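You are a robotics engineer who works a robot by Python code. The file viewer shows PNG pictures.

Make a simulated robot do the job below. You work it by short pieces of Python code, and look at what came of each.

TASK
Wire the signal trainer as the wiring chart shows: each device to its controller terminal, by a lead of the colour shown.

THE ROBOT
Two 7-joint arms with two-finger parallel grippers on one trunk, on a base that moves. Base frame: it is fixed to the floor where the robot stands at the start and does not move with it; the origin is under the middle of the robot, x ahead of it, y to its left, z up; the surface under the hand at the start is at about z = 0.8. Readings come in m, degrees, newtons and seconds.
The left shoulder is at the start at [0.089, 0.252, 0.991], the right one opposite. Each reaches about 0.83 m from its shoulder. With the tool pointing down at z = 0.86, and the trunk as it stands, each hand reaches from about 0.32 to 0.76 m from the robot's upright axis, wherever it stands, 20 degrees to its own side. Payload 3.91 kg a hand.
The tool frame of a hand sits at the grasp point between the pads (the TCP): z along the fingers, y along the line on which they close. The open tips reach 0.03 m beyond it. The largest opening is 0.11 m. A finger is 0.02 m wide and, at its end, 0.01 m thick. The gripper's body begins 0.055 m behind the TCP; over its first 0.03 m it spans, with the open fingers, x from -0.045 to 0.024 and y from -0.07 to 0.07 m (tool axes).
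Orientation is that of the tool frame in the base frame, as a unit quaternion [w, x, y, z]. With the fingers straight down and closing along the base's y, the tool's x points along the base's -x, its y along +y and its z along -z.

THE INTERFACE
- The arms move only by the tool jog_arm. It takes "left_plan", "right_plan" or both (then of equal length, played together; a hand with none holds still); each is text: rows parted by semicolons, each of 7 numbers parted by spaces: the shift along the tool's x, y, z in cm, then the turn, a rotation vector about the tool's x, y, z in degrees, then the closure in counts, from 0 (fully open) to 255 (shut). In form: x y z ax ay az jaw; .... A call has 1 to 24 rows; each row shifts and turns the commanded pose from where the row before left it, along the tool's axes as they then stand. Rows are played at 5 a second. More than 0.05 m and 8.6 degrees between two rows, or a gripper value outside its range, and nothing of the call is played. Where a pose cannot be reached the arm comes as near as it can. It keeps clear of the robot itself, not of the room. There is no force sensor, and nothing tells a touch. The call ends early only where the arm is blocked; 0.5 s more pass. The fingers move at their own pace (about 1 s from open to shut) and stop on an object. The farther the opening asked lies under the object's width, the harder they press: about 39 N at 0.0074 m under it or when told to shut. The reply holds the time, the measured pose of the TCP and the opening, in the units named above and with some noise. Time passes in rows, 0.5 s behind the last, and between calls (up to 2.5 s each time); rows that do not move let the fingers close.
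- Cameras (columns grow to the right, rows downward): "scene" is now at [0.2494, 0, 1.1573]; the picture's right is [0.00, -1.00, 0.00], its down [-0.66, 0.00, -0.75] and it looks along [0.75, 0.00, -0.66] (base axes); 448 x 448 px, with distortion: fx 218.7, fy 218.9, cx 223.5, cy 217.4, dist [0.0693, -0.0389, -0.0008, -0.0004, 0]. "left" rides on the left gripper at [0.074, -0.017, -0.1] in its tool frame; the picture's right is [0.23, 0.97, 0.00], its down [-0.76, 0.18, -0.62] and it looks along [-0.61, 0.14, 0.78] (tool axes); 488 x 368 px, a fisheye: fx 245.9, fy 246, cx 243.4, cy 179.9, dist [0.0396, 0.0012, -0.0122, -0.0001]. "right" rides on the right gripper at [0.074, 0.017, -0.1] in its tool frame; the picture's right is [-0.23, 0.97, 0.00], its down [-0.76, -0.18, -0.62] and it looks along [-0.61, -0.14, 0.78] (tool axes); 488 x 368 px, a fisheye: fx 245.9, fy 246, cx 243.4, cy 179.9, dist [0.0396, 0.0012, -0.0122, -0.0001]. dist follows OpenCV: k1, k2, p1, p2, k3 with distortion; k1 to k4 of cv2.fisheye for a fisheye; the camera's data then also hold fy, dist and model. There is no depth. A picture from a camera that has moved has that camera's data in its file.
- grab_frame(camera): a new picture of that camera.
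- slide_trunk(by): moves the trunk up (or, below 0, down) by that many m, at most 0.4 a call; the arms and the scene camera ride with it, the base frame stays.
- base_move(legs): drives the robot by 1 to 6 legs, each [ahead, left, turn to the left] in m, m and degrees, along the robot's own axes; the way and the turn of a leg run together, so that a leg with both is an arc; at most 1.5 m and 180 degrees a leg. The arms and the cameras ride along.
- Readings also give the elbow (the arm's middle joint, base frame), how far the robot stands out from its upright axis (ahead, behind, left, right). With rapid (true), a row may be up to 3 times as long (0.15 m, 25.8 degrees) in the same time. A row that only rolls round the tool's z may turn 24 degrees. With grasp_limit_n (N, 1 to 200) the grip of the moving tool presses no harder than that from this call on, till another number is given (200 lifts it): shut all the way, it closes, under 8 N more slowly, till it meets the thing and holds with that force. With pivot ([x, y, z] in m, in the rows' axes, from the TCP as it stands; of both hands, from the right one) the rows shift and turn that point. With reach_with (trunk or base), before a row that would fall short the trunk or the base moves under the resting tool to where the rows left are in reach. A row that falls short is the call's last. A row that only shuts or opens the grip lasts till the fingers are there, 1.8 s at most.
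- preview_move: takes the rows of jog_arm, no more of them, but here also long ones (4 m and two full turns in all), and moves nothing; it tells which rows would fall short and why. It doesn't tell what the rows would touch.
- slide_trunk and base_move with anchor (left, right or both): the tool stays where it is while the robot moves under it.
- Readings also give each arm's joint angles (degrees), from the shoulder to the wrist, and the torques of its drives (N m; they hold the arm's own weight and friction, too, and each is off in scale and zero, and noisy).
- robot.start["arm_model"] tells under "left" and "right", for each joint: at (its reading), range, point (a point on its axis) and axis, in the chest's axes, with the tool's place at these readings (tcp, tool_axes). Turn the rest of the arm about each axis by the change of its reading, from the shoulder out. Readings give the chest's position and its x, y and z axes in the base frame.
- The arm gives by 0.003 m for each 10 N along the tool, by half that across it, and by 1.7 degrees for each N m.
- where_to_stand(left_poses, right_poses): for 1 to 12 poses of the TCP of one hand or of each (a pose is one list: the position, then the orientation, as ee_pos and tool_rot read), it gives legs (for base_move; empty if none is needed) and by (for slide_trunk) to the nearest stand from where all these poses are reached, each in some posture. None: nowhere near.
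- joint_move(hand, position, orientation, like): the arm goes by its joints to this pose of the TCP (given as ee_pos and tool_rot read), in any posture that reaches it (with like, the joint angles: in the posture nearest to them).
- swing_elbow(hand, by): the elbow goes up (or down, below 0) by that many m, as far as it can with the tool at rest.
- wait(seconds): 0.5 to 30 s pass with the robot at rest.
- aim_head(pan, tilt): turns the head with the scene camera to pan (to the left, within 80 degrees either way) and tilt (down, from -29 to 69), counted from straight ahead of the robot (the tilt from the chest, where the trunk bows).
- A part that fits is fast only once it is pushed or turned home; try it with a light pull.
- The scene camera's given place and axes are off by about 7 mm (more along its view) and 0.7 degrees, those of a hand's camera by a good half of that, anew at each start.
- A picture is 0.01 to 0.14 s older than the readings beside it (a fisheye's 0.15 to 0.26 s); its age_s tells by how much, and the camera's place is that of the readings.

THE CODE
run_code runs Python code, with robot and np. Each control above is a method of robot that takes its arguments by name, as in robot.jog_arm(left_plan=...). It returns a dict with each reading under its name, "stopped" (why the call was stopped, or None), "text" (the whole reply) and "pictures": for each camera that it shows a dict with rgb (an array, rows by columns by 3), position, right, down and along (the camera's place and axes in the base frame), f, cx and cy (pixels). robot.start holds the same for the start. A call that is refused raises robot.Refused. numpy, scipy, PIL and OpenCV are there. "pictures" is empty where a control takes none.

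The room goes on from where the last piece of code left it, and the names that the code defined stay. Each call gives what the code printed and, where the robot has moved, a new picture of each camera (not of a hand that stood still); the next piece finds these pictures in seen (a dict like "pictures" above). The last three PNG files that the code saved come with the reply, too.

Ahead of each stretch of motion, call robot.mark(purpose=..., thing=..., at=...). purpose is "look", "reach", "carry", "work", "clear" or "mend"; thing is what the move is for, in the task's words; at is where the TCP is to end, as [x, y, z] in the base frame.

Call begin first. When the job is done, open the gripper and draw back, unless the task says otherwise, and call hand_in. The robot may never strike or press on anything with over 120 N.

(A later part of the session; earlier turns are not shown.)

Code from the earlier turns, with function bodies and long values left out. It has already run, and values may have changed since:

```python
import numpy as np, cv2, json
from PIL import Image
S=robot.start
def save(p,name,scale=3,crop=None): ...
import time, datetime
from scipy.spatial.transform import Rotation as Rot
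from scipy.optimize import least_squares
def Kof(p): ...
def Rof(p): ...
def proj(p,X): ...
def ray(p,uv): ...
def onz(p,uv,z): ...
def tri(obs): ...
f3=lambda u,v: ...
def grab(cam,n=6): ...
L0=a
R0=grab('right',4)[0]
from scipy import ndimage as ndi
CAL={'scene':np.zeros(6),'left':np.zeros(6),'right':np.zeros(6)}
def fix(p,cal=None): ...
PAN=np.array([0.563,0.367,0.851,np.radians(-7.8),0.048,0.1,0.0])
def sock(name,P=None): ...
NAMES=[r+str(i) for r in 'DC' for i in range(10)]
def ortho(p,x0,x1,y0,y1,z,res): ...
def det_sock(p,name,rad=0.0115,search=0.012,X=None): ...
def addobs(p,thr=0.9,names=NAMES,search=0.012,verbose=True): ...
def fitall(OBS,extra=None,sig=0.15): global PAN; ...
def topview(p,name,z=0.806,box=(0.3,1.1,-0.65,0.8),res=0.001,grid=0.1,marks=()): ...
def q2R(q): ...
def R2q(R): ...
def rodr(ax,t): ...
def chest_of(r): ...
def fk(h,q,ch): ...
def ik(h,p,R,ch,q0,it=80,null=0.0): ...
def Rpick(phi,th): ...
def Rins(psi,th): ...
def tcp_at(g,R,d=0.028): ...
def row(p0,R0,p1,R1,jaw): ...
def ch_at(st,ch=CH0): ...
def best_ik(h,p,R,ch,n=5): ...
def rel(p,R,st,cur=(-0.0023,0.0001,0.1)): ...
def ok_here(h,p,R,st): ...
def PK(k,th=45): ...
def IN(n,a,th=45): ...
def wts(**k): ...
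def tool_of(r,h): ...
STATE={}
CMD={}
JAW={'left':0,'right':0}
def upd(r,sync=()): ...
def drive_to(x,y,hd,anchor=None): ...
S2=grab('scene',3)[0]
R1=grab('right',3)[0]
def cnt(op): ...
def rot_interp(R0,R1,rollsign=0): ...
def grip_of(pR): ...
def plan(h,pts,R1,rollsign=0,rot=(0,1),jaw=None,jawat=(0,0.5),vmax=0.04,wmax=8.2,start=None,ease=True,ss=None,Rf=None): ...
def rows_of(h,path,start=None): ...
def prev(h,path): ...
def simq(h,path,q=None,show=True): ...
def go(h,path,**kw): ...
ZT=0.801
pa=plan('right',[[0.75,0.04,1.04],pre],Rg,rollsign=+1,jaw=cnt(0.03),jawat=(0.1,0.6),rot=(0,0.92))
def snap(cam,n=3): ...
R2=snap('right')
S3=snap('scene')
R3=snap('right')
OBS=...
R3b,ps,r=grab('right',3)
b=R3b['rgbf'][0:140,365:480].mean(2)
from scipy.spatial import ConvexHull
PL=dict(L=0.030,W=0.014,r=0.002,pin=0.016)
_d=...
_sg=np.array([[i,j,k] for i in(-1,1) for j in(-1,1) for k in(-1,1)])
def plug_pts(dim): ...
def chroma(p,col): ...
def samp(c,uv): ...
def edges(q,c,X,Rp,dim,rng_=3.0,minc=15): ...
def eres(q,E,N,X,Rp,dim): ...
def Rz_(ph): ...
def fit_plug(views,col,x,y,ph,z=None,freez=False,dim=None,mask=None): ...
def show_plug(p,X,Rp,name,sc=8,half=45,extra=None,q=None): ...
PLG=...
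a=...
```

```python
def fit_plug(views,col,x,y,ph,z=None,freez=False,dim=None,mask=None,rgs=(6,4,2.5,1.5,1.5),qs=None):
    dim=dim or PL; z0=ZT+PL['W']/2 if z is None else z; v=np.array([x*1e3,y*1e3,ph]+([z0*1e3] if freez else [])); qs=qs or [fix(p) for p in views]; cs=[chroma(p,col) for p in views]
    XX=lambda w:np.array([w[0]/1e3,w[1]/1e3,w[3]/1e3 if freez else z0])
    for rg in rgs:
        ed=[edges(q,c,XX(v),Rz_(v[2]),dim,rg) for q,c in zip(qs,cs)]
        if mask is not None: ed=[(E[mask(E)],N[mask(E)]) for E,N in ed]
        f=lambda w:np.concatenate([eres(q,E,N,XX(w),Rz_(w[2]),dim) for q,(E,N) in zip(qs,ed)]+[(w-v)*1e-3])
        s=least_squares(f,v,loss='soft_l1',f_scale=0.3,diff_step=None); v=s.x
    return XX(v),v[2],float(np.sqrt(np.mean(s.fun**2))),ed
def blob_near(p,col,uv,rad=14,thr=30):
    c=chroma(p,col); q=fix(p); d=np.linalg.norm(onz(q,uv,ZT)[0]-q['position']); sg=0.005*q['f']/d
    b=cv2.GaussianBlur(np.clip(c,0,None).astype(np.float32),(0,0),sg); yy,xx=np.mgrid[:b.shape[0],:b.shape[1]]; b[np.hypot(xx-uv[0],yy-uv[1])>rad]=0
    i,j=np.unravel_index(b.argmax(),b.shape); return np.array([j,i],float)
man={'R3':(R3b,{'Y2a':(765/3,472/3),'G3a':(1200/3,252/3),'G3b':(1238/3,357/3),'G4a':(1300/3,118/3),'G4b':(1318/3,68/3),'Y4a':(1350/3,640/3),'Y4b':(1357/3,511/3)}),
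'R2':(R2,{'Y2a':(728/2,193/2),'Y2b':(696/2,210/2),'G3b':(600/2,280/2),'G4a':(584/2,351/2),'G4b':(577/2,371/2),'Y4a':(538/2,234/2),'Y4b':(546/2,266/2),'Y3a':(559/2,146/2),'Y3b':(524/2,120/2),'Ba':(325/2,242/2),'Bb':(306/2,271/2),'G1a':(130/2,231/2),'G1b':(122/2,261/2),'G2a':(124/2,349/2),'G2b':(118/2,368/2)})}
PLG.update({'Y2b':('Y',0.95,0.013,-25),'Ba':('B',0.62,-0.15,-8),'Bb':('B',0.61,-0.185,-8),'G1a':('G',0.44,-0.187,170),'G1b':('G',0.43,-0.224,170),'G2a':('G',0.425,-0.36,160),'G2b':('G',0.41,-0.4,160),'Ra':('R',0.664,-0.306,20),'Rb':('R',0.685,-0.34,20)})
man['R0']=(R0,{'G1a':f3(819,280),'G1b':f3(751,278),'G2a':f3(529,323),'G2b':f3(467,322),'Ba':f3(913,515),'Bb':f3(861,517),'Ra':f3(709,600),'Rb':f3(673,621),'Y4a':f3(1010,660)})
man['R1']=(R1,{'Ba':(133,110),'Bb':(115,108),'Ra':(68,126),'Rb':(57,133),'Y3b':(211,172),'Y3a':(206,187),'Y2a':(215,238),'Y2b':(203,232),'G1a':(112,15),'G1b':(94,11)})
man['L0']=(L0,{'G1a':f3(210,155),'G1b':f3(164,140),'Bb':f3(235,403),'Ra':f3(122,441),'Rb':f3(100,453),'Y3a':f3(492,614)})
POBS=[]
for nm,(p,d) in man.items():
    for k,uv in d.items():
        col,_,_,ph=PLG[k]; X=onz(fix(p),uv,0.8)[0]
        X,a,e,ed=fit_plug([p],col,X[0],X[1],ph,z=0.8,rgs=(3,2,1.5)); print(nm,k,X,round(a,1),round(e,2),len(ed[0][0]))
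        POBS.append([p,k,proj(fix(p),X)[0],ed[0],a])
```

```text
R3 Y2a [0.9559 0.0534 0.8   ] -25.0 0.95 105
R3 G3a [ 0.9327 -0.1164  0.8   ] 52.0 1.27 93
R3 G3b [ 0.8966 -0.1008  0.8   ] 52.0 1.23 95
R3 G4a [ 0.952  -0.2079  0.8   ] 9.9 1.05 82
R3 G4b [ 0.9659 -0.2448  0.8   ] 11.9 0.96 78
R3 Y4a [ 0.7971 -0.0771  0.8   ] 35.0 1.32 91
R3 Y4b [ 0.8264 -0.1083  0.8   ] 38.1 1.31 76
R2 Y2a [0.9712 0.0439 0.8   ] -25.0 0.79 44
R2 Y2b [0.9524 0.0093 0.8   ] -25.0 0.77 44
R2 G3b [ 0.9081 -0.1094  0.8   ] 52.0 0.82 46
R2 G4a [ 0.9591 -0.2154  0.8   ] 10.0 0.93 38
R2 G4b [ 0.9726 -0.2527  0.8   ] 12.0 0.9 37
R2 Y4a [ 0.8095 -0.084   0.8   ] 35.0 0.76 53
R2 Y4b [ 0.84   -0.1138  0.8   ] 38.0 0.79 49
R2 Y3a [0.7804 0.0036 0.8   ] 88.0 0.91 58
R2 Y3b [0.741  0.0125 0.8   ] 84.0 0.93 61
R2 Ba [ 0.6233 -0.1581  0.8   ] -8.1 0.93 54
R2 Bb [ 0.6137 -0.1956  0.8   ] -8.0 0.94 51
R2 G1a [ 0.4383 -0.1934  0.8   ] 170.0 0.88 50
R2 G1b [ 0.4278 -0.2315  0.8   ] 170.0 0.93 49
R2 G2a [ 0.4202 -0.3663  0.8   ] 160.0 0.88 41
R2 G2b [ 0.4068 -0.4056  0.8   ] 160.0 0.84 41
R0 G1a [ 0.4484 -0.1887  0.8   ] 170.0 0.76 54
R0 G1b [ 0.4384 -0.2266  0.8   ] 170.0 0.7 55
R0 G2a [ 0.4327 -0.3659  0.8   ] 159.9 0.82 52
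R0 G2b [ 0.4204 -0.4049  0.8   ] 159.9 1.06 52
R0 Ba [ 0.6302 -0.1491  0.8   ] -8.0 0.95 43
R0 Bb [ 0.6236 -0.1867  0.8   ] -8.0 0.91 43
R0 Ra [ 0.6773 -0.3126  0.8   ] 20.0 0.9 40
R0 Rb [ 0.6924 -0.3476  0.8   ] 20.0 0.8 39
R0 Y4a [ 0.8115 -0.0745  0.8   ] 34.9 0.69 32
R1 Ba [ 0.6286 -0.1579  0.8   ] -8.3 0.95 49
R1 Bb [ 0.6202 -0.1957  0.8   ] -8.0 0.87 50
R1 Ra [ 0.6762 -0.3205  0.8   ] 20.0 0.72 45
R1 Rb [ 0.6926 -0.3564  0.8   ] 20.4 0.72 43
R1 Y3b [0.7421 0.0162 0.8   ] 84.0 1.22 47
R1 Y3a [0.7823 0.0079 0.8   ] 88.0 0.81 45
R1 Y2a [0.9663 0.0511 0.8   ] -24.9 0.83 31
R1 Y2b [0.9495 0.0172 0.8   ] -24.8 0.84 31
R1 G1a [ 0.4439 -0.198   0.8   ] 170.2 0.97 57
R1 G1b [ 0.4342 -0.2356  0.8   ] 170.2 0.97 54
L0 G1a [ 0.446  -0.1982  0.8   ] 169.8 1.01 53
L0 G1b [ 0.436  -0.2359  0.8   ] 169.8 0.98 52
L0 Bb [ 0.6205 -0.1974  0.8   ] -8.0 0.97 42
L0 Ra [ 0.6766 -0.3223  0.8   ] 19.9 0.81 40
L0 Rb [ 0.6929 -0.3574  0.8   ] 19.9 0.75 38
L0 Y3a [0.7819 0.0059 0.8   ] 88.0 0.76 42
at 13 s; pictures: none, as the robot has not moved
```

```python
def eres(q,E,N,X,Rp,dim):
    if len(E)==0: return np.zeros(0)
    uv=proj(q,plug_pts(dim)@Rp.T+X); eq=ConvexHull(uv).equations; return -(E@eq[:,:2].T+eq[:,2]).max(1)
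POBS=[]
for nm,(p,d) in man.items():
    for k,uv in d.items():
        col,_,_,ph=PLG[k]; X=onz(fix(p),uv,0.8)[0]
        X,a,e,ed=fit_plug([p],col,X[0],X[1],ph,z=0.8,rgs=(3,2,1.5))
        E,N=ed[0]; q=fix(p)
        s=least_squares(lambda w:eres(q,E,N,np.r_[w[:2]/1e3,0.8],Rz_(w[2]),dict(L=w[3]/1e3,W=w[4]/1e3,r=0.002)),[X[0]*1e3,X[1]*1e3,a,30,14],loss='soft_l1',f_scale=0.3)
        print(nm,k,np.round(s.x,1),round(float(np.sqrt(np.mean(s.fun**2))),2))
        POBS.append([p,k,proj(q,np.r_[s.x[:2]/1e3,0.8])[0],ed[0],s.x[2]])
```

```text
R3 Y2a [956.2  53.4 -28.8  29.7  12.5] 0.11
R3 G3a [ 932.7 -117.1   54.8   28.6   12.3] 0.38
R3 G3b [ 896.4 -100.6   48.9   29.3   12.3] 0.43
R3 G4a [ 952.4 -207.8   19.3   29.2   12.2] 0.13
R3 G4b [ 966.2 -244.8   18.4   29.3   12.1] 0.14
R3 Y4a [798.4 -76.3  42.   29.2  12.5] 0.44
R3 Y4b [ 829.4 -106.6   49.9   30.3   12.2] 0.57
R2 Y2a [971.6  43.9 -28.9  30.5  11.3] 0.16
R2 Y2b [951.6   9.8 -29.6  30.1  11.4] 0.14
R2 G3b [ 908.1 -108.8   44.5   28.    11.5] 0.16
R2 G4a [ 960.5 -216.1   17.2   28.9   10.7] 0.16
R2 G4b [ 973.1 -252.3   17.7   28.2   10.8] 0.16
R2 Y4a [809.7 -83.6  38.7  29.2  12. ] 0.18
R2 Y4b [ 840.6 -113.2   49.    29.    11.9] 0.17
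R2 Y3a [780.1   4.   88.7  29.6  11.8] 0.24
R2 Y3b [740.7  13.   84.4  29.5  11.8] 0.19
R2 Ba [ 624.  -158.   -15.1   28.8   11.8] 0.17
R2 Bb [ 614.3 -195.6  -15.5   29.4   11.2] 0.19
R2 G1a [ 437.7 -193.6  166.3   29.1   11.9] 0.16
R2 G1b [ 426.8 -230.6  162.7   28.6   11.6] 0.15
R2 G2a [ 419.6 -367.5  159.4   29.1   11.2] 0.17
R2 G2b [ 407.2 -405.5  158.6   29.9   11.1] 0.2
R0 G1a [ 447.1 -188.6  165.8   28.2   12. ] 0.12
R0 G1b [ 437.2 -226.6  165.6   28.1   12.3] 0.14
R0 G2a [ 432.2 -365.5  162.8   29.5   11.6] 0.12
R0 G2b [ 419.8 -405.9  153.4   30.4   11.1] 0.17
R0 Ba [ 630.9 -148.9  -10.6   31.2   10.5] 0.2
R0 Bb [ 622.3 -186.9  -12.2   29.9   10.9] 0.17
R0 Ra [ 677.4 -312.1   23.9   28.4   11.2] 0.13
R0 Rb [ 693.7 -347.1   24.    28.4   11.2] 0.12
R0 Y4a [812.7 -73.9  40.2  30.8  11.2] 0.14
R1 Ba [ 629.7 -157.5  -13.2   29.8   11.2] 0.19
R1 Bb [ 621.1 -195.5  -14.5   29.4   11.6] 0.14
R1 Ra [ 676.9 -320.4   26.4   29.2   11.6] 0.15
R1 Rb [ 693.6 -355.7   26.9   28.8   11.7] 0.11
R1 Y3b [  576.4 -6175.8    88.5 12418.1    10.2] 0.21
R1 Y3a [781.3   8.3  88.8  29.6  11.4] 0.14
R1 Y2a [968.3  50.2 -27.7  30.7  10.5] 0.2
R1 Y2b [950.   16.6 -26.1  31.9  10.3] 0.18
R1 G1a [ 443.6 -197.5  164.9   29.4   11.6] 0.16
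R1 G1b [ 433.4 -235.4  164.2   28.7   11.5] 0.19
L0 G1a [ 445.3 -199.1  161.7   29.    11.4] 0.18
L0 G1b [ 435.2 -236.8  163.    29.1   11.4] 0.17
L0 Bb [ 622.1 -197.2  -13.6   28.9   10.9] 0.11
L0 Ra [ 677.1 -321.9   23.1   29.6   11. ] 0.1
L0 Rb [ 693.9 -357.3   26.8   29.3   11.1] 0.12
L0 Y3a [783.1   6.   87.2  29.2  11.4] 0.2
at 13 s; pictures: none, as the robot has not moved
```

```python
POBS=[o for o in POBS if not(o[0] is R1 and o[1]=='Y3b')]
PL.update(L=0.0295,W=0.012)
CAMS=['scene','left','right']; INTR={c:np.zeros(3) for c in CAMS}; WOFF={c:np.zeros(3) for c in CAMS}
def fix(p,cal=None,intr=None,woff=None,pert=None):
    cam=p['cam']; c=(CAL if cal is None else cal)[cam]; it=(INTR if intr is None else intr)[cam]; wo=(WOFF if woff is None else woff)[cam]; R=Rof(p); q=dict(p)
    q['position']=p['position']+R@c[:3]+wo; R2_=R@Rot.from_rotvec(c[3:]).as_matrix()
    if pert is not None: q['position']=q['position']+pert[:3]; R2_=Rot.from_rotvec(pert[3:]).as_matrix()@R2_
    q['right'],q['down'],q['along']=R2_.T; q['f']=p['f']*(1+it[0]); q['fy']=p['fy']*(1+it[0]); q['cx']=p['cx']+it[1]*1000; q['cy']=p['cy']+it[2]*1000; return q
def BA(pp=0.0005,pr=0.05,pf=0.003,pc=0.5,pw=0.001,commit=False,verbose=True):
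    global PAN,ZT
    pics={}
    for p,n,uv in OBS: pics.setdefault(id(p),[p,[],[],[],[]]); pics[id(p)][1].append(n); pics[id(p)][2].append(uv)
    for p,k,uv,_,_ in POBS: pics.setdefault(id(p),[p,[],[],[],[]]); pics[id(p)][3].append(k); pics[id(p)][4].append(uv)
    pics=list(pics.values()); keys=sorted({o[1] for o in POBS}); k0={}
    for p,k,uv,_,_ in POBS: k0[k]=onz(fix(p),uv,ZT+0.006)[0][:2]
    pri={'scene':np.array([.005,.005,.008]+[np.radians(.6)]*3),'left':np.array([.003,.003,.004]+[np.radians(.35)]*3)}; pri['right']=pri['left']
    def un(v):
        P=np.r_[v[:4],0.047,0.1,0]; i=5; cal={};it={};wo={}
        for c in CAMS: cal[c]=v[i:i+6]; it[c]=v[i+6:i+9]; wo[c]=v[i+9:i+12]; i+=12
        pl={k:np.r_[v[i+2*j:i+2*j+2],v[4]] for j,k in enumerate(keys)}; i+=2*len(keys)
        return P,cal,it,wo,pl,v[i:].reshape(-1,6)
    def res(v,det=False):
        P,cal,it,wo,pl,pe=un(v); r=[]; d=[]; SK={n:sock(n,P) for n in NAMES}
        for (p,ns,uvs,ks,kuv),e in zip(pics,pe):
            q=fix(p,cal,it,wo,e); a=b=np.zeros(1)
            if ns: a=(proj(q,np.array([SK[n] for n in ns]))-np.array(uvs)).ravel(); r.append(a/0.08)
            if ks: b=(proj(q,np.array([pl[k] for k in ks]))-np.array(kuv)).ravel(); r.append(b/0.25)
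            r.append(e/np.r_[[pp]*3,[np.radians(pr)]*3]); d.append((p['cam'],np.sqrt(np.mean(a**2)).round(2),np.sqrt(np.mean(b**2)).round(2),np.round(e[:3]*1e3,1),np.round(np.degrees(e[3:]),2)))
        for c in CAMS: r+= [cal[c]/pri[c],it[c]/[pf,pc/1000,pc/1000],wo[c]/pw]
        return d if det else np.concatenate(r)
    v0=np.concatenate([PAN[:4],[ZT+0.006]]+[np.r_[CAL[c],INTR[c],WOFF[c]] for c in CAMS]+[k0[k] for k in keys]+[np.zeros(6*len(pics))])
    s=least_squares(lambda w:res(w/1e3),v0*1e3,loss='soft_l1',f_scale=2,max_nfev=25); v=s.x/1e3; sd=np.sqrt(np.diag(np.linalg.inv(s.jac.T@s.jac)))
    P,cal,it,wo,pl,pe=un(v); print('cost',round(s.cost,1),'PAN',P[:3],np.degrees(P[3]).round(2),'plug z',v[4].round(4),'sd',sd[:5].round(2))
    for c in CAMS: print(' ',c,(cal[c][:3]*1e3).round(1),np.degrees(cal[c][3:]).round(2),'intr',(it[c]*1e3).round(2),'woff',(wo[c]*1e3).round(1))
    if verbose:
        for d in res(v,True): print('   ',*d)
    if commit:
        PAN=P; ZT=v[4]-0.006; CAL.update(cal); INTR.update(it); WOFF.update(wo)
    return pl
t=time.time(); BA(); BA(pp=0.002,pr=0.2); print(time.time()-t)
```

```text
cost 101.3 PAN [0.5637 0.3675 0.8508] -7.15 plug z 0.8073 sd [1.05 0.82 1.77 1.55 1.9 ]
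  scene [-1.6 -5.2 -6.4] [ 0.13 -0.37  0.26] intr [-1.62 -0.37 -0.05] woff [0.5 0.2 0.2]
  left [2.5 1.3 4.5] [-0.17 -0.49  0.08] intr [-0.04  0.08  0.03] woff [ 0.1 -0.6 -0.1]
  right [-2.  -3.3  1.7] [-0.14 -0.   -0.31] intr [ 1.79 -0.22 -0.36] woff [-0.6  0.3 -0.1]
    scene 0.04 0.0 [-0.  -0.1  0. ] [-0.   -0.    0.01]
    scene 0.04 0.0 [ 0.1 -0.1  0.1] [ 0.    0.02 -0.02]
    left 0.04 0.11 [ 0.6 -0.1 -0.6] [ 0.02 -0.04 -0.03]
    right 0.03 0.16 [ 0.6 -0.7 -0.3] [-0.01 -0.04 -0.05]
    scene 0.03 0.0 [-0.   0.1  0. ] [-0.01 -0.01 -0.  ]
    left 0.03 0.0 [-0.6 -0.1  0.5] [-0.04  0.02  0.02]
    right 0.04 0.11 [ 0.2  1.1 -0.9] [ 0.06  0.   -0.12]
    right 0.03 0.17 [-1.2  0.3  0.5] [-0.05  0.27  0.87]
    scene 0.03 0.0 [ 0.   0.1 -0.1] [-0.   -0.01  0.01]
    right 0.0 0.08 [-0.  -0.4  0.6] [-0.04 -0.   -0.02]
cost 47.7 PAN [0.5632 0.3667 0.8521] -7.1 plug z 0.809 sd [1.84 1.3  2.46 3.01 2.55]
  scene [-0.8 -6.1 -7.1] [ 0.12 -0.41  0.22] intr [-1.6  -0.4  -0.05] woff [0.1 0.  0.2]
  left [1.  1.  2.5] [-0.17 -0.41  0.03] intr [-0.04  0.03  0.09] woff [ 0.1  0.1 -0. ]
  right [-2.2 -2.5  0.5] [-0.16  0.1  -0.39] intr [ 1.53 -0.13 -0.1 ] woff [-0.2 -0.1 -0.2]
    scene 0.04 0.0 [ 0.2 -0.2  0.1] [ 0.01 -0.01  0.02]
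    scene 0.04 0.0 [ 0.1 -0.2  0.6] [ 0.01  0.07 -0.01]
    left 0.04 0.07 [ 1.2  0.1 -0.9] [-0.02 -0.1  -0.07]
    right 0.03 0.16 [ 0.5 -1.3 -1.1] [ 0.   -0.11 -0.11]
    scene 0.03 0.0 [0.1 0.3 0.1] [-0.01 -0.03 -0.  ]
    left 0.02 0.0 [-0.8  0.2  0.7] [-0.05  0.   -0.01]
    right 0.04 0.1 [-0.3  0.8 -1. ] [ 0.05 -0.04 -0.19]
    right 0.04 0.12 [-1.2  0.3  0.4] [-0.16  0.28  0.82]
    scene 0.03 0.0 [0.1 0.2 0.1] [-0.01 -0.03  0.01]
    right 0.0 0.06 [-0.  -0.3  1. ] [-0.07 -0.02 -0.09]
26.10529398918152
at 13 s; pictures: none, as the robot has not moved
```

```python
OBS=[o for o in OBS if o[0] is not R2]; POBS=[o for o in POBS if o[0] is not R2]
POBS.append([R1,'G3b',None,None,None]); POBS.pop()
for k in('Y4a',): pass
pl=BA(pp=0.0007,pr=0.07,pf=0.001,pc=0.3,commit=True); print(ZT,{k:v.round(4) for k,v in pl.items()})
# nominal camera in tool
CT={}
for h,sg,plist in(('right',1,[(R0,S),(R3b,STATE)]),('left',-1,[(L0,S)])):
    Rn=Rot.from_matrix([tool_of(r,h)[1].T@Rof(p) for p,r in plist]).mean().as_matrix(); CT[h]=(np.array([0.074,sg*0.017,-0.1]),Rn); print(Rn)
def tool_cam(p):
    t,Rn=CT[p['cam']]; R=Rof(p)@Rn.T; return p['position']-R@t+WOFF[p['cam']],R
def in_tool(p):
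    q=fix(p); pt,Rt=tool_cam(p); q=dict(q); q['position']=Rt.T@(q['position']-pt)
    for k in('right','down','along'): q[k]=Rt.T@q[k]
    return q
qt=in_tool(R3b); print('cam in tool',qt['position'])
uv0=(np.array([(520,343),(588,472),(1612,120),(1615,285)])+.5)/6-.5+[70,100]; uv3=(np.array([(265,322),(352,580),(808,213)])+.5)/10-.5+[190,110]
def fr(w):
    x0,y0,zt,wd,ex=w/1e3
    C0=[[x0+sx*wd,y0+sy*(0.1101/2+ex),zt] for sy in(-1,1) for sx in(1,-1)]; C3=[[x0+sx*wd,y0+sy*(0.0304/2+ex),zt] for sy in(-1,1) for sx in(1,-1)][:3]
    return np.r_[(proj(qt,np.array(C0))-uv0).ravel(),(proj(qt,np.array(C3))-uv3).ravel()]
s=least_squares(fr,[0,0,30,10,0]); print('x0,y0,ztip,halfwidth,extra',s.x.round(1),s.fun.round(1))
X,a,e,ed=fit_plug([R3b],'Y',0.957,0.052,-28); print(X,a,e); print(fit_plug([R3b,R1],'Y',0.957,0.052,-28,freez=True)[:3])
show_plug(R3b,X,Rz_(a),'a.png'); print(tool_cam(R3b)[0],STATE['right_ee_pos'],CMD['right'][0])
```

```text
cost 39.7 PAN [0.5638 0.3677 0.8512] -7.21 plug z 0.808 sd [1.23 0.93 2.27 1.97 2.39]
  scene [-1.9 -5.5 -7.1] [ 0.15 -0.33  0.3 ] intr [-0.49 -0.33 -0.14] woff [0.3 0.4 0.2]
  left [2.4 1.4 4.1] [-0.17 -0.53  0.12] intr [-0.1   0.04  0.03] woff [ 0.1 -0.1 -0.1]
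  right [-0.5 -3.4  2.3] [-0.23 -0.01 -0.17] intr [ 0.33  0.09 -0.06] woff [-0.4 -0.3 -0.2]
    scene 0.04 0.0 [-0.1 -0.1  0. ] [-0.   -0.    0.02]
    scene 0.04 0.0 [ 0.3 -0.   0.1] [ 0.    0.03 -0.02]
    left 0.04 0.08 [ 0.6 -0.  -0.6] [ 0.01 -0.05 -0.04]
    right 0.03 0.12 [-0.1 -0.8 -0.1] [-0.05 -0.01  0.02]
    scene 0.03 0.0 [-0.1  0.2  0. ] [-0.01 -0.02 -0.  ]
    left 0.02 0.0 [-0.5 -0.   0.6] [-0.03  0.02  0.02]
    right 0.04 0.12 [ 0.1  0.7 -0.4] [ 0.02  0.02 -0.04]
    scene 0.03 0.0 [ 0.   0.1 -0.1] [-0.01 -0.01  0.01]
    right 0.0 0.03 [-0.1 -0.1  0.5] [-0.01  0.01  0.01]
0.8019617175703555 {'Ba': array([ 0.6234, -0.1505,  0.808 ]), 'Bb': array([ 0.615 , -0.1877,  0.808 ]), 'G1a': array([ 0.4428, -0.1896,  0.808 ]), 'G1b': array([ 0.4332, -0.2264,  0.808 ]), 'G2a': array([ 0.4289, -0.3619,  0.808 ]), 'G2b': array([ 0.4168, -0.4012,  0.808 ]), 'G3a': array([ 0.934 , -0.1132,  0.808 ]), 'G3b': array([ 0.899 , -0.0975,  0.808 ]), 'G4a': array([ 0.953 , -0.2002,  0.808 ]), 'G4b': array([ 0.9663, -0.2356,  0.808 ]), 'Ra': array([ 0.6695, -0.3093,  0.808 ]), 'Rb': array([ 0.6857, -0.3436,  0.808 ]), 'Y2a': array([0.9564, 0.0512, 0.808 ]), 'Y2b': array([0.9385, 0.0188, 0.808 ]), 'Y3a': array([0.7722, 0.0103, 0.808 ]), 'Y4a': array([ 0.8038, -0.0748,  0.808 ]), 'Y4b': array([ 0.8341, -0.1038,  0.808 ])}
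[[-0.2281 -0.7612 -0.6071]
 [ 0.9736 -0.1786 -0.1419]
 [-0.0005 -0.6234  0.7819]]
[[ 0.228  -0.7615 -0.6068]
 [ 0.9737  0.1787  0.1415]
 [ 0.0007 -0.6231  0.7822]]
cam in tool [ 0.0753  0.0168 -0.0961]
x0,y0,ztip,halfwidth,extra [-0.6  0.8 28.5  9.4  0.9] [-0.2 -0.8  0.1  0.5 -0.1 -0.2 -0.1 -0.4  0.1  0.5  0.  -0.   0.1  0.4]
[0.9562 0.0515 0.808 ] -29.011523683194547 0.27712473703302287
(array([0.9561, 0.0515, 0.8083]), np.float64(-28.97831915661838), 0.3389230423209806)
[0.9291 0.0626 0.9026] [0.9286, 0.0623, 0.9021] [0.9301 0.0654 0.9028]
at 13 s; pictures: a.png
```

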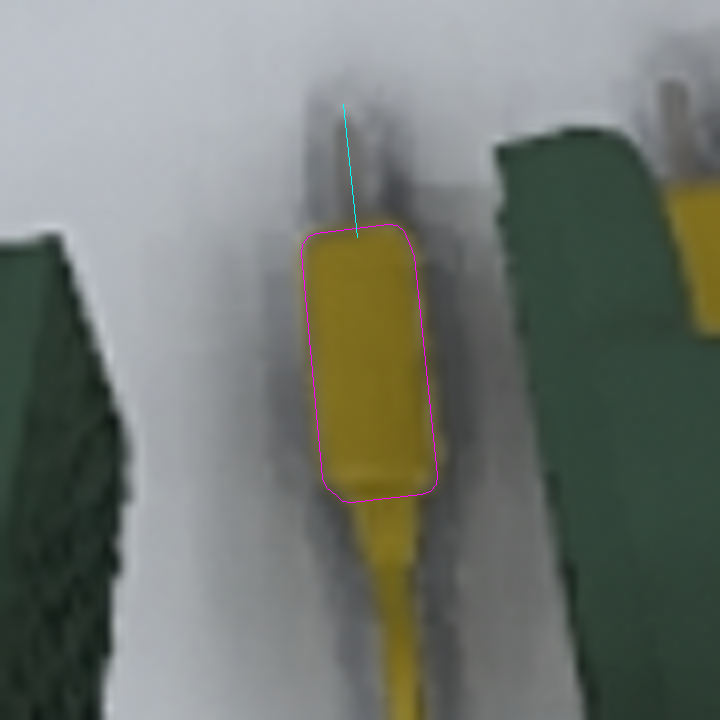

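```python
def still(h,path,n=1,jaw=None):
    p,R,j=path[-1]; return path+[(p,R,j if jaw is None else jaw)]*n
def grasp_pose(X,ph,th,clear=0.001,back=0.005):
    R=Rpick(ph,th); t=np.radians(th); a=np.array([np.cos(np.radians(ph)),np.sin(np.radians(ph)),0])
    p=np.array(X)+a*(PL['L']/2-back-(0.03*np.cos(t)+0.01*np.sin(t))); p[2]=X[2]-PL['W']/2+clear+0.0295*np.sin(t)+0.01*np.cos(t)
    return p-R[:,1]*0.0006,R
def resync(p): CMD[p['cam']]=tool_cam(p)
resync(R3b)
pg,Rg=grasp_pose(X,a,45); g=grip_of((pg,Rg))
pa=still('right',plan('right',[g+[0,0,0.02],g],Rg,rot=(0,0.6),vmax=0.02),1)
robot.mark(purpose='reach',thing='plug of the back yellow lead',at=[float(v) for v in pg])
go('right',pa); R4=snap('right'); print(tool_cam(R4)[0]-pg)
X2,a2,e,ed=fit_plug([R4],'Y',X[0],X[1],a,freez=True,rgs=(5,3,2,1.5)); print(X2,a2,e)
print(fit_plug([R4,R3b],'Y',X[0],X[1],a,freez=True,rgs=(5,3,2,1.5))[:3])
show_plug(R4,X,Rz_(a),'a.png',half=60)
```

```text
t 14.5 tcp [0.9401 0.0629 0.8303] err mm [-0.2  1.9 -0.6] deg [0.1 0.1 0.1] open 0.0304 q [131.4, 20.6, -113.0, 41.0, -115.9, 69.6, 83.6] stop None
[-0.0009  0.001  -0.001 ]
[0.9513 0.0511 0.8059] -28.653027580641577 0.4361442634620044
(array([0.9518, 0.0511, 0.8044]), np.float64(-28.864908714159107), 0.9865037431707769)
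at 14 s; pictures: scene, right, a.png
```

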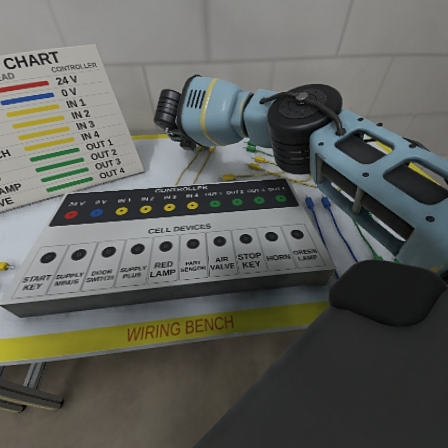

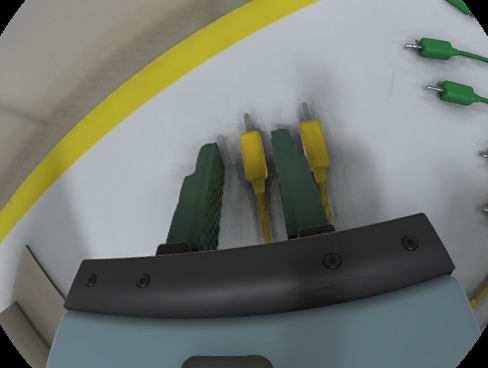

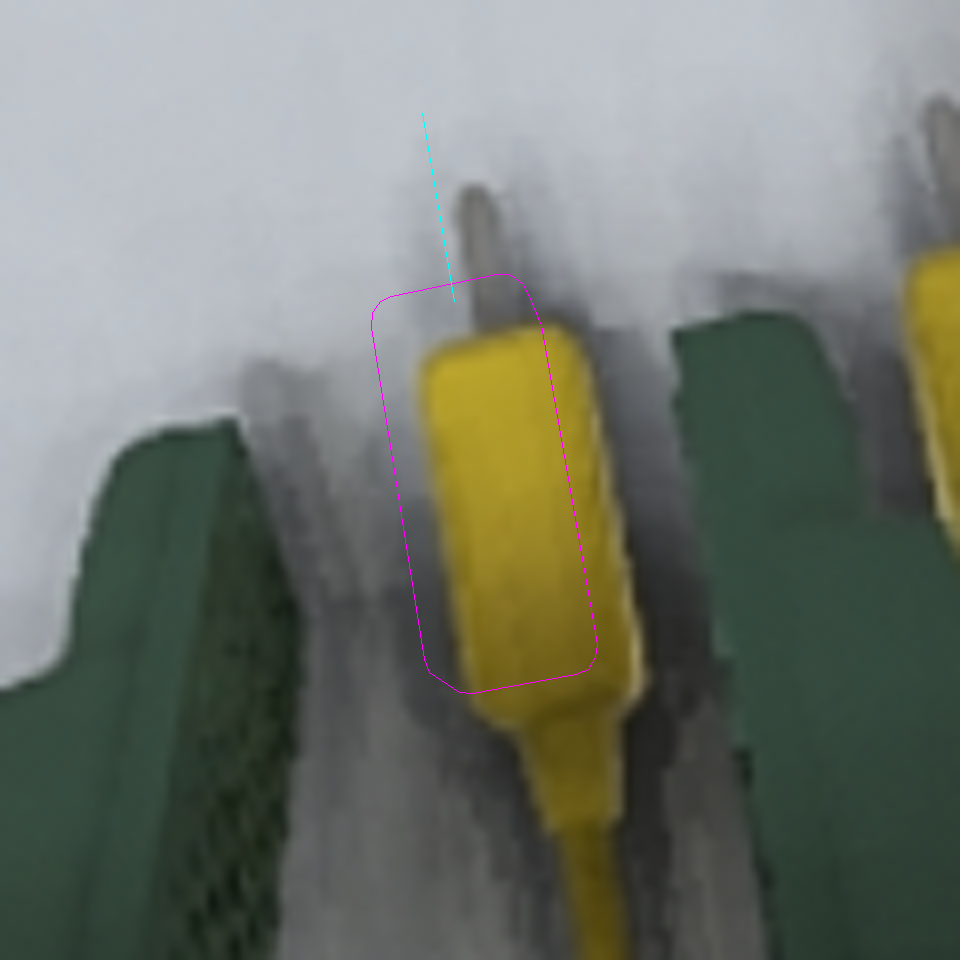

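```python
R4b=snap('right'); print(R4b['position']-R4['position'],R4b['along']-R4['along'],tool_cam(R4b)[0])
print(cv2.phaseCorrelate(R4['rgbf'][20:130,380:488].mean(2),R4b['rgbf'][20:130,380:488].mean(2)))
for k,col,ph in(('Y2a','Y',-29),('Y2b','Y',-29),('G3a','G',54),('G3b','G',48)):
    x,y=pl[k][:2]
    for v in([R3b],[R4b]):
        X2,a2,e,ed=fit_plug(v,col,x,y,ph,rgs=(7,5,3,2,1.5)); print(k,X2,round(a2,1),round(e,2),end=' | ')
    print()
Rp=tool_cam(R4b)[1]; print(np.degrees(Rot.from_matrix(Rp@Rg.T).as_rotvec()))
print(robot.grab_frame(camera='right')['taken'])
```

```text
[0. 0. 0.] [0. 0. 0.] [0.9393 0.062  0.8298]
((0.00386895566654033, -0.011127802475662918), 0.9955939013280987)
Y2a [0.9562 0.0515 0.808 ] -29.0 0.28 | Y2a [0.9506 0.0513 0.808 ] -28.5 0.5 | 
Y2b [0.9378 0.0187 0.808 ] -42.0 1.09 | Y2b [0.9329 0.0191 0.808 ] -28.6 0.72 | 
G3a [ 0.9337 -0.1131  0.808 ] 54.5 0.69 | G3a [ 0.9292 -0.1088  0.808 ] 55.7 0.59 | 
G3b [ 0.8987 -0.0975  0.808 ] 47.9 0.68 | G3b [ 0.8952 -0.0936  0.808 ] 48.7 0.58 | 
[0.1397 0.1772 0.0976]
at 14 s; pictures: none, as the robot has not moved
```

```python
for p in(R2,R3,R4): print(p['r']['right_joint torques'],p['r']['right_joint angles'],p['r']['chest position'],p['r']['robot x, y, heading'],p['r']['chest axes'][0])
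def border(p,z,xs=(0.97,1.12),ys=np.arange(0.16,-0.2,-0.04)):
    q=fix(p); c=chroma(p,'Y'); out=[]
    for y in ys:
        x=np.arange(xs[0],xs[1],0.0002); W=np.stack([x,np.full_like(x,y),np.full_like(x,z)],1); v=samp(c,proj(q,W)); m=v>0.5*v.max()
        i=np.where(m)[0]; out.append((round(y,2),round(x[i[0]]*1e3,1),round(x[i[-1]]*1e3,1)) if v.max()>40 else None)
    return out
for p in(R3b,R4b,R2,S2): print(border(p,ZT,xs=(0.985,1.12)))
a_=topview(R3b,'a.png',z=0.804,box=(0.8,1.1,-0.3,0.2),res=0.0004,grid=0.05); b_=topview(R4b,'a.png',z=0.804,box=(0.8,1.1,-0.3,0.2),res=0.0004,grid=0.05)
Image.fromarray(np.vstack([a_,b_])).save('a.png'); save(snap('scene'),'b.png',6,(130,50,330,200))
```

```text
[13.4, -3.76, 6.78, -2.72, -0.24, -0.13, -0.03] [168.6, 43.4, -98.3, 93.3, -72.9, 111.5, -56.4] [0.1301, 0.1177, 1.0031] [0.0619, 0.0867, 24.5] [0.7345, 0.3338, -0.5908]
[21.65, -0.73, 5.47, -2.74, -0.53, -0.09, -0.05] [139.7, 25.1, -112.5, 50.6, -114.4, 73.7, 80.4] [0.1305, 0.1178, 1.0024] [0.0618, 0.0867, 24.5] [0.7342, 0.3337, -0.5913]
[21.63, -0.04, 3.99, -2.11, -0.69, -0.16, 0.02] [131.4, 20.6, -113.0, 41.0, -115.9, 69.6, 83.6] [0.1305, 0.1178, 1.0024] [0.0619, 0.0867, 24.5] [0.7342, 0.3337, -0.5913]
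[(np.float64(0.16), np.float64(1054.0), np.float64(1085.0)), (np.float64(0.12), np.float64(1049.0), np.float64(1080.0)), (np.float64(0.08), np.float64(1044.0), np.float64(1075.0)), (np.float64(0.04), np.float64(1039.0), np.float64(1070.2)), (np.float64(-0.0), np.float64(1034.2), np.float64(1065.0)), (np.float64(-0.04), np.float64(1029.2), np.float64(1060.0)), (np.float64(-0.08), np.float64(1024.2), np.float64(1055.0)), (np.float64(-0.12), np.float64(1019.2), np.float64(1050.2)), (np.float64(-0.16), np.float64(1014.2), np.float64(1045.6))]
[(np.float64(0.16), np.float64(1046.6), np.float64(1076.4)), (np.float64(0.12), np.float64(1041.4), np.float64(1071.4)), (np.float64(0.08), np.float64(1036.4), np.float64(1066.4)), (np.float64(0.04), np.float64(1031.4), np.float64(1061.2)), (np.float64(-0.0), np.float64(1026.4), np.float64(1056.2)), (np.float64(-0.04), np.float64(1021.4), np.float64(1066.0)), (np.float64(-0.08), np.float64(1029.4), np.float64(1115.0)), (np.float64(-0.12), np.float64(1066.4), np.float64(1120.0)), (np.float64(-0.16), np.float64(1102.2), np.float64(1120.0))]
[(np.float64(0.16), np.float64(1065.6), np.float64(1097.4)), (np.float64(0.12), np.float64(1059.6), np.float64(1091.2)), (np.float64(0.08), np.float64(1053.6), np.float64(1085.2)), (np.float64(0.04), np.float64(985.0), np.float64(1079.2)), (np.float64(-0.0), np.float64(1041.4), np.float64(1073.4)), (np.float64(-0.04), np.float64(1035.6), np.float64(1067.2)), None, None, None]
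[(np.float64(0.16), np.float64(1053.2), np.float64(1086.0)), (np.float64(0.12), np.float64(1048.2), np.float64(1080.4)), (np.float64(0.08), np.float64(1041.6), np.float64(1075.8)), (np.float64(0.04), np.float64(985.0), np.float64(1071.2)), (np.float64(-0.0), np.float64(1032.2), np.float64(1066.0)), (np.float64(-0.04), np.float64(1026.6), np.float64(1061.6)), (np.float64(-0.08), np.float64(1023.4), np.float64(1055.6)), (np.float64(-0.12), np.float64(1015.8), np.float64(1050.4)), (np.float64(-0.16), np.float64(1012.6), np.float64(1045.2))]
at 14 s; pictures: a.png, b.png
```

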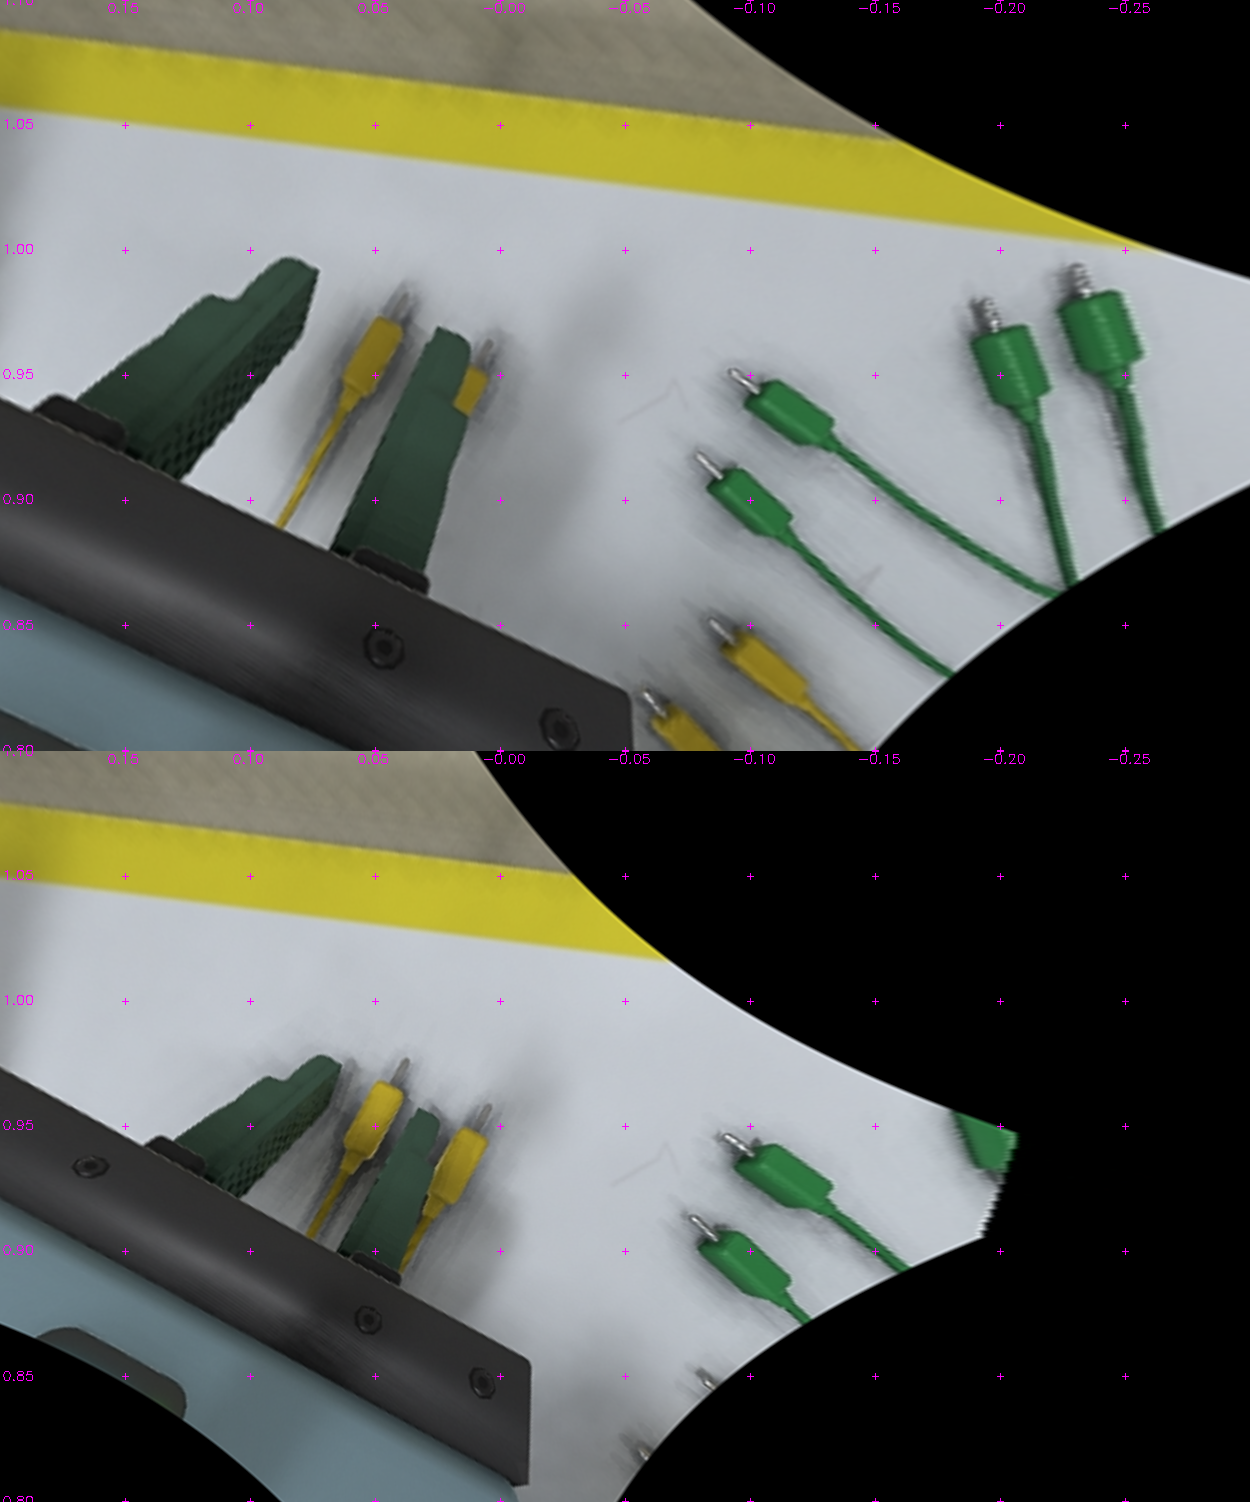

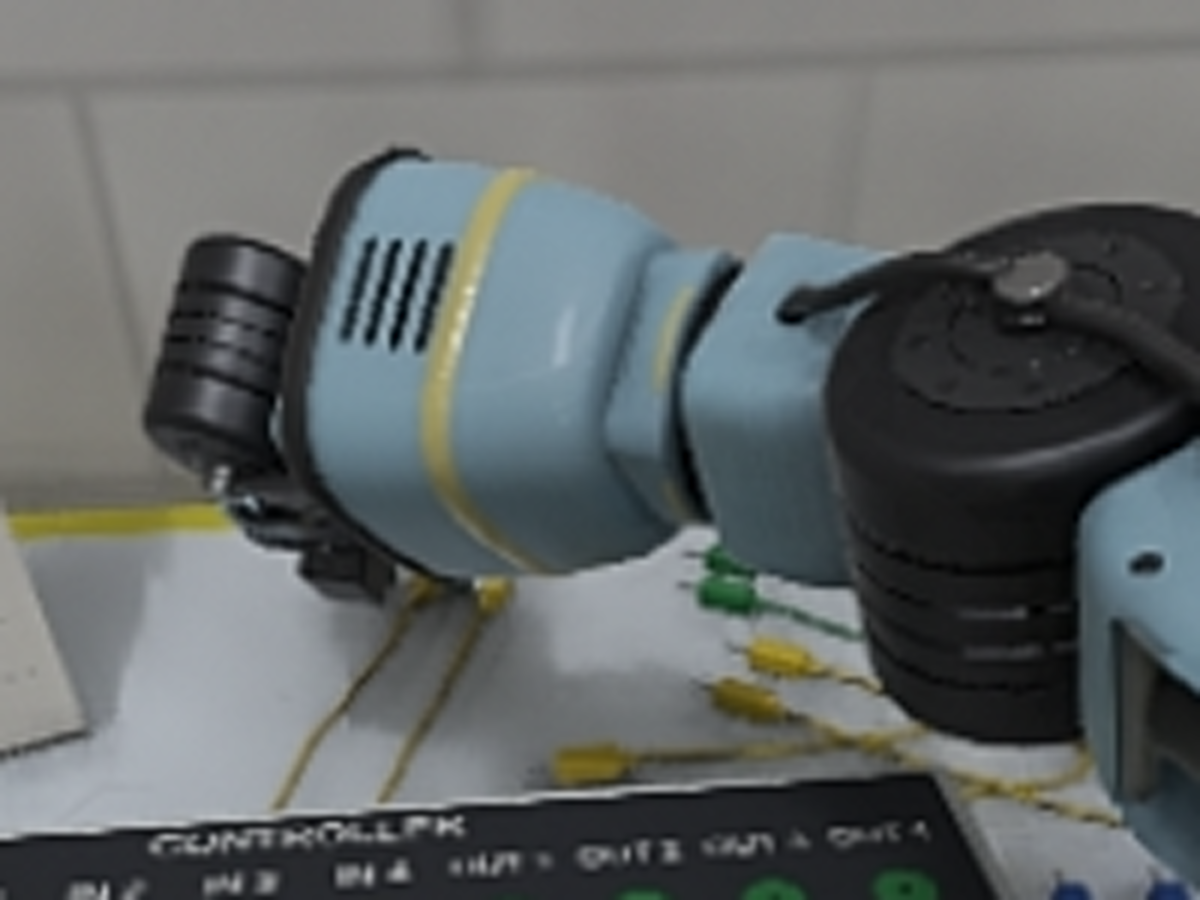

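```python
def border_uv(p,ys):
    q=fix(p); c=chroma(p,'Y'); A=[];B=[]
    for y in ys:
        x=np.arange(1.0,1.11,0.0001); W=np.stack([x,np.full_like(x,y),np.full_like(x,ZT)],1); uv=proj(q,W); v=samp(c,uv); i=np.where(v>0.5*np.percentile(v,90))[0]; A.append(uv[i[0]]); B.append(uv[i[-1]])
    return np.array(A),np.array(B)
views=[R3b,R4b]; BU=[border_uv(R3b,np.arange(0.24,-0.15,-0.02)),border_uv(R4b,np.arange(0.24,-0.01,-0.02))]
ks=[('Y2a','Y',-29),('G3a','G',54),('G3b','G',48)]; ED={}
for k,col,ph in ks:
    ED[k]=[fit_plug([v],col,*pl[k][:2],ph,rgs=(7,5,3,2,1.5))[3][0] for v in views]
def rs(w,which,zfree=False):
    pert=np.r_[w[:3]/1e3,np.radians(w[3:6])]; qs=[fix(v,pert=pert if i==which else None) for i,v in enumerate(views)]; r=[]
    dim=dict(L=w[6]/1e3,W=w[7]/1e3,r=w[8]/1e3); zt=ZT
    for j,(k,col,ph) in enumerate(ks):
        u=w[12+3*j:15+3*j]
        for q,(E,N) in zip(qs,ED[k]): r.append(eres(q,E,N,np.r_[u[:2]/1e3,zt+dim['W']/2],Rz_(u[2]),dim))
    for q,(A,B) in zip(qs,BU):
        for U,c0 in((A,w[9]),(B,w[10])):
            W=onz(q,U,zt); r.append((W[:,0]*1e3-c0-w[11]*W[:,1]*1e3)*2)
    return np.concatenate(r)
w0=np.r_[np.zeros(6),29.5,12,2,1034,1065,0.125,np.ravel([[pl[k][0]*1e3,pl[k][1]*1e3,ph] for k,c,ph in ks])]
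for which in(1,0):
    s=least_squares(rs,w0,args=(which,),loss='soft_l1',f_scale=0.3); print(which,s.x[:12].round(2),np.sqrt(np.mean(s.fun**2)),np.sqrt(np.diag(np.linalg.inv(s.jac.T@s.jac)))[:6].round(2)*0.3)
for p in(R3,R4):
    pf,Rf,_,_=fk('right',np.array(p['r']['right_joint angles']),chest_of(p['r'])); pt,Rt=tool_cam(p); print(pf-pt,np.degrees(Rot.from_matrix(Rf@Rt.T).as_rotvec()),p['position'])
```

```text
1 [   3.68    1.19    3.44   -0.3    -0.33   -0.11   29.52   12.45    3.16 1034.07 1065.09    0.12] 0.3476559083656979 [0.165 0.168 0.195 0.063 0.057 0.042]
0 [  -2.53   -1.26   -5.38    0.23    0.39    0.03   28.79   12.15    3.13 1026.28 1056.29    0.13] 0.3561199863015367 [0.27  0.342 0.261 0.09  0.069 0.048]
[ 0.0009  0.001  -0.    ] [ 0.0743 -0.0146 -0.0316] [0.9055 0.0553 1.0258]
[ 0.0019  0.0014 -0.0002] [ 0.0223 -0.0215  0.0158] [0.9158 0.056  0.9531]
at 14 s; pictures: none, as the robot has not moved
```

```python
print(len(pa))
r=robot.wait(seconds=0.5); upd(r); print(r['t'],r['right_ee_pos'],r['right_joint angles'],r['right_joint torques'])
R4c=snap('right'); print(R4c['position']-R4['position'],R4c['along']-R4['along'],tool_cam(R4c)[0]-pg)
for k,col,ph in(('Y2a','Y',-29),('Y2b','Y',-29),('G3a','G',54),('G3b','G',48)):
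    X2,a2,e,ed=fit_plug([R4c],col,*pl[k][:2],ph,rgs=(7,5,3,2,1.5)); print(k,X2,round(a2,1),round(e,2))
```

```text
6
15.0 [0.9401, 0.0627, 0.8302] [131.4, 20.6, -113.0, 41.0, -115.9, 69.6, 83.6] [22.22, 0.01, 4.3, -2.3, -0.58, -0.14, -0.02]
[ 0.0001 -0.0002  0.    ] [-0.0003 -0.0001 -0.0001] [-0.0009  0.0008 -0.0011]
Y2a [0.9531 0.0505 0.808 ] -28.8 0.31
Y2b [0.9348 0.0173 0.808 ] -28.6 0.39
G3a [ 0.9308 -0.1136  0.808 ] 54.7 0.28
G3b [ 0.8957 -0.0979  0.808 ] 47.8 0.26
at 15 s; pictures: scene
```

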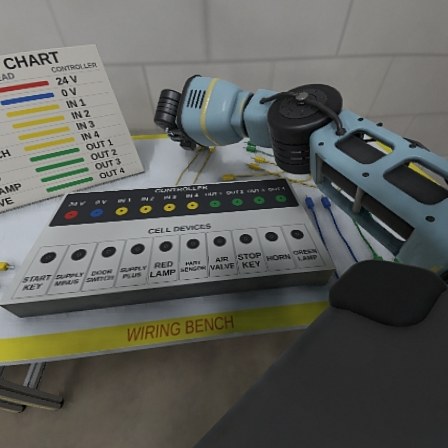

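```python
POBS=[o for o in POBS if o[0] is not R3b]
PL.update(L=0.0297,W=0.0123,r=0.003)
for k,col,ph in(('Y2a','Y',-29),('Y2b','Y',-29),('G3a','G',54),('G3b','G',48)):
    X2,a2,e,ed=fit_plug([R4c],col,*pl[k][:2],ph,freez=True,rgs=(7,5,3,2,1.5)); print(k,X2,round(a2,1),round(e,2))
    if k[0]=='Y': POBS.append([R4c,k,proj(fix(R4c),X2)[0],ed[0],a2])
    E,N=ed[0]; q=fix(R4c)
    s=least_squares(lambda w:eres(q,E,N,np.r_[w[:2]/1e3,0.808],Rz_(w[2]),dict(L=w[3]/1e3,W=w[4]/1e3,r=w[5]/1e3)),[X2[0]*1e3,X2[1]*1e3,a2,30,12,2.5],loss='soft_l1',f_scale=0.3); print('   ',s.x.round(2),np.sqrt(np.mean(s.fun**2)).round(2))
pl2=BA(pp=0.0007,pr=0.07,pf=0.001,pc=0.3,verbose=True)
X,a,e,ed=fit_plug([R4c],'Y',0.953,0.0505,-29); show_plug(R4c,X,Rz_(a),'a.png',half=60)
```

```text
Y2a [0.9531 0.0505 0.8087] -28.7 0.17
    [953.3   50.41 -28.73  29.38  12.37   2.77] 0.15
Y2b [0.9347 0.0175 0.8092] -28.8 0.3
    [934.95  17.22 -28.85  29.64  12.55   3.14] 0.28
G3a [ 0.9308 -0.1125  0.8087] 54.3 0.14
    [ 930.89 -113.25   54.22   30.1    12.96    3.87] 0.1
G3b [ 0.896  -0.0967  0.809 ] 47.5 0.14
    [895.91 -97.69  47.43  29.87  12.77   3.54] 0.11
cost 38.2 PAN [0.5637 0.3669 0.8509] -7.28 plug z 0.8084 sd [1.22 0.91 2.27 2.03 2.41]
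  scene [-1.7 -5.2 -7.1] [ 0.15 -0.28  0.35] intr [-0.49 -0.33 -0.14] woff [0.1 0.2 0.2]
  left [2.2 1.  4. ] [-0.17 -0.57  0.17] intr [-0.18  0.06  0.02] woff [ 0.1 -0.1 -0.1]
  right [-1.2 -4.4  2.5] [-0.22 -0.06 -0.1 ] intr [ 0.07  0.09 -0.06] woff [-0.2 -0.1 -0.1]
    scene 0.04 0.0 [-0.2 -0.1  0. ] [-0.    0.    0.02]
    scene 0.04 0.0 [0.1 0.1 0.1] [ 0.    0.03 -0.02]
    left 0.04 0.05 [ 0.5 -0.  -0.6] [ 0.01 -0.04 -0.04]
    right 0.03 0.1 [-0.2 -0.7 -0.1] [-0.04 -0.02  0.03]
    scene 0.03 0.0 [-0.   0.1 -0. ] [-0.01 -0.02 -0.  ]
    left 0.02 0.0 [-0.4 -0.   0.5] [-0.03  0.02  0.02]
    right 0.04 0.11 [-0.1  0.7  0. ] [ 0.02  0.03 -0.03]
    scene 0.03 0.0 [ 0.1  0.1 -0.1] [-0.01 -0.01  0.01]
    right 0.0 0.01 [ 0.2 -0.1  0. ] [-0. -0.  0.]
at 15 s; pictures: a.png
```

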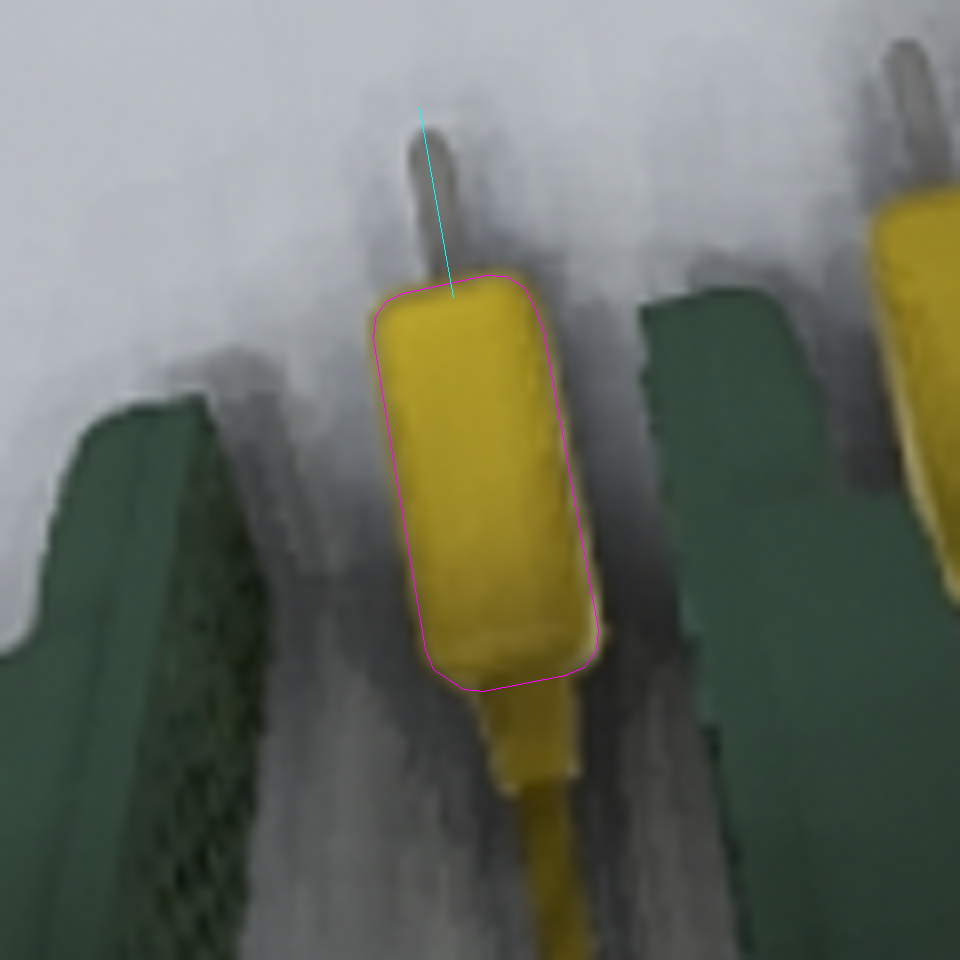

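```python
def rest(t=0.5):
    r=robot.wait(seconds=t); upd(r); return r
PL['pin']=0.0148; ZT=0.8022
resync(R4c); p0,R0_=CMD['right']
lat=(X-p0)@R0_[:,1]-0.0008; print(lat)
p1=p0+R0_[:,1]*lat
robot.mark(purpose='reach',thing='plug of the back yellow lead',at=[float(v) for v in p1])
go('right',[(p1,R0_,JAW['right']+10),(p1,R0_,255)]); rest()
R5=snap('right'); print(STATE['right_opening'],tool_cam(R5)[0]-p1)
Xc,ac,e,ed=fit_plug([R5],'Y',X[0],X[1],a,rgs=(4,2,1.5)); print(Xc,ac,e)
show_plug(R5,Xc,Rz_(ac),'a.png',half=60)
```

```text
0.0024383024471961727
t 15.7 tcp [0.9391 0.0597 0.8296] err mm [ 0.9  0.  -0.2] deg [-0.  -0.1 -0. ] open 0.0117 q [131.8, 21.6, -113.2, 42.7, -116.2, 69.8, 84.4] stop None
0.0117 [-0.0013 -0.001   0.0003]
[0.9524 0.0499 0.8084] -32.044317641963374 1.0862527934112387
at 16 s; pictures: scene, right, a.png
```

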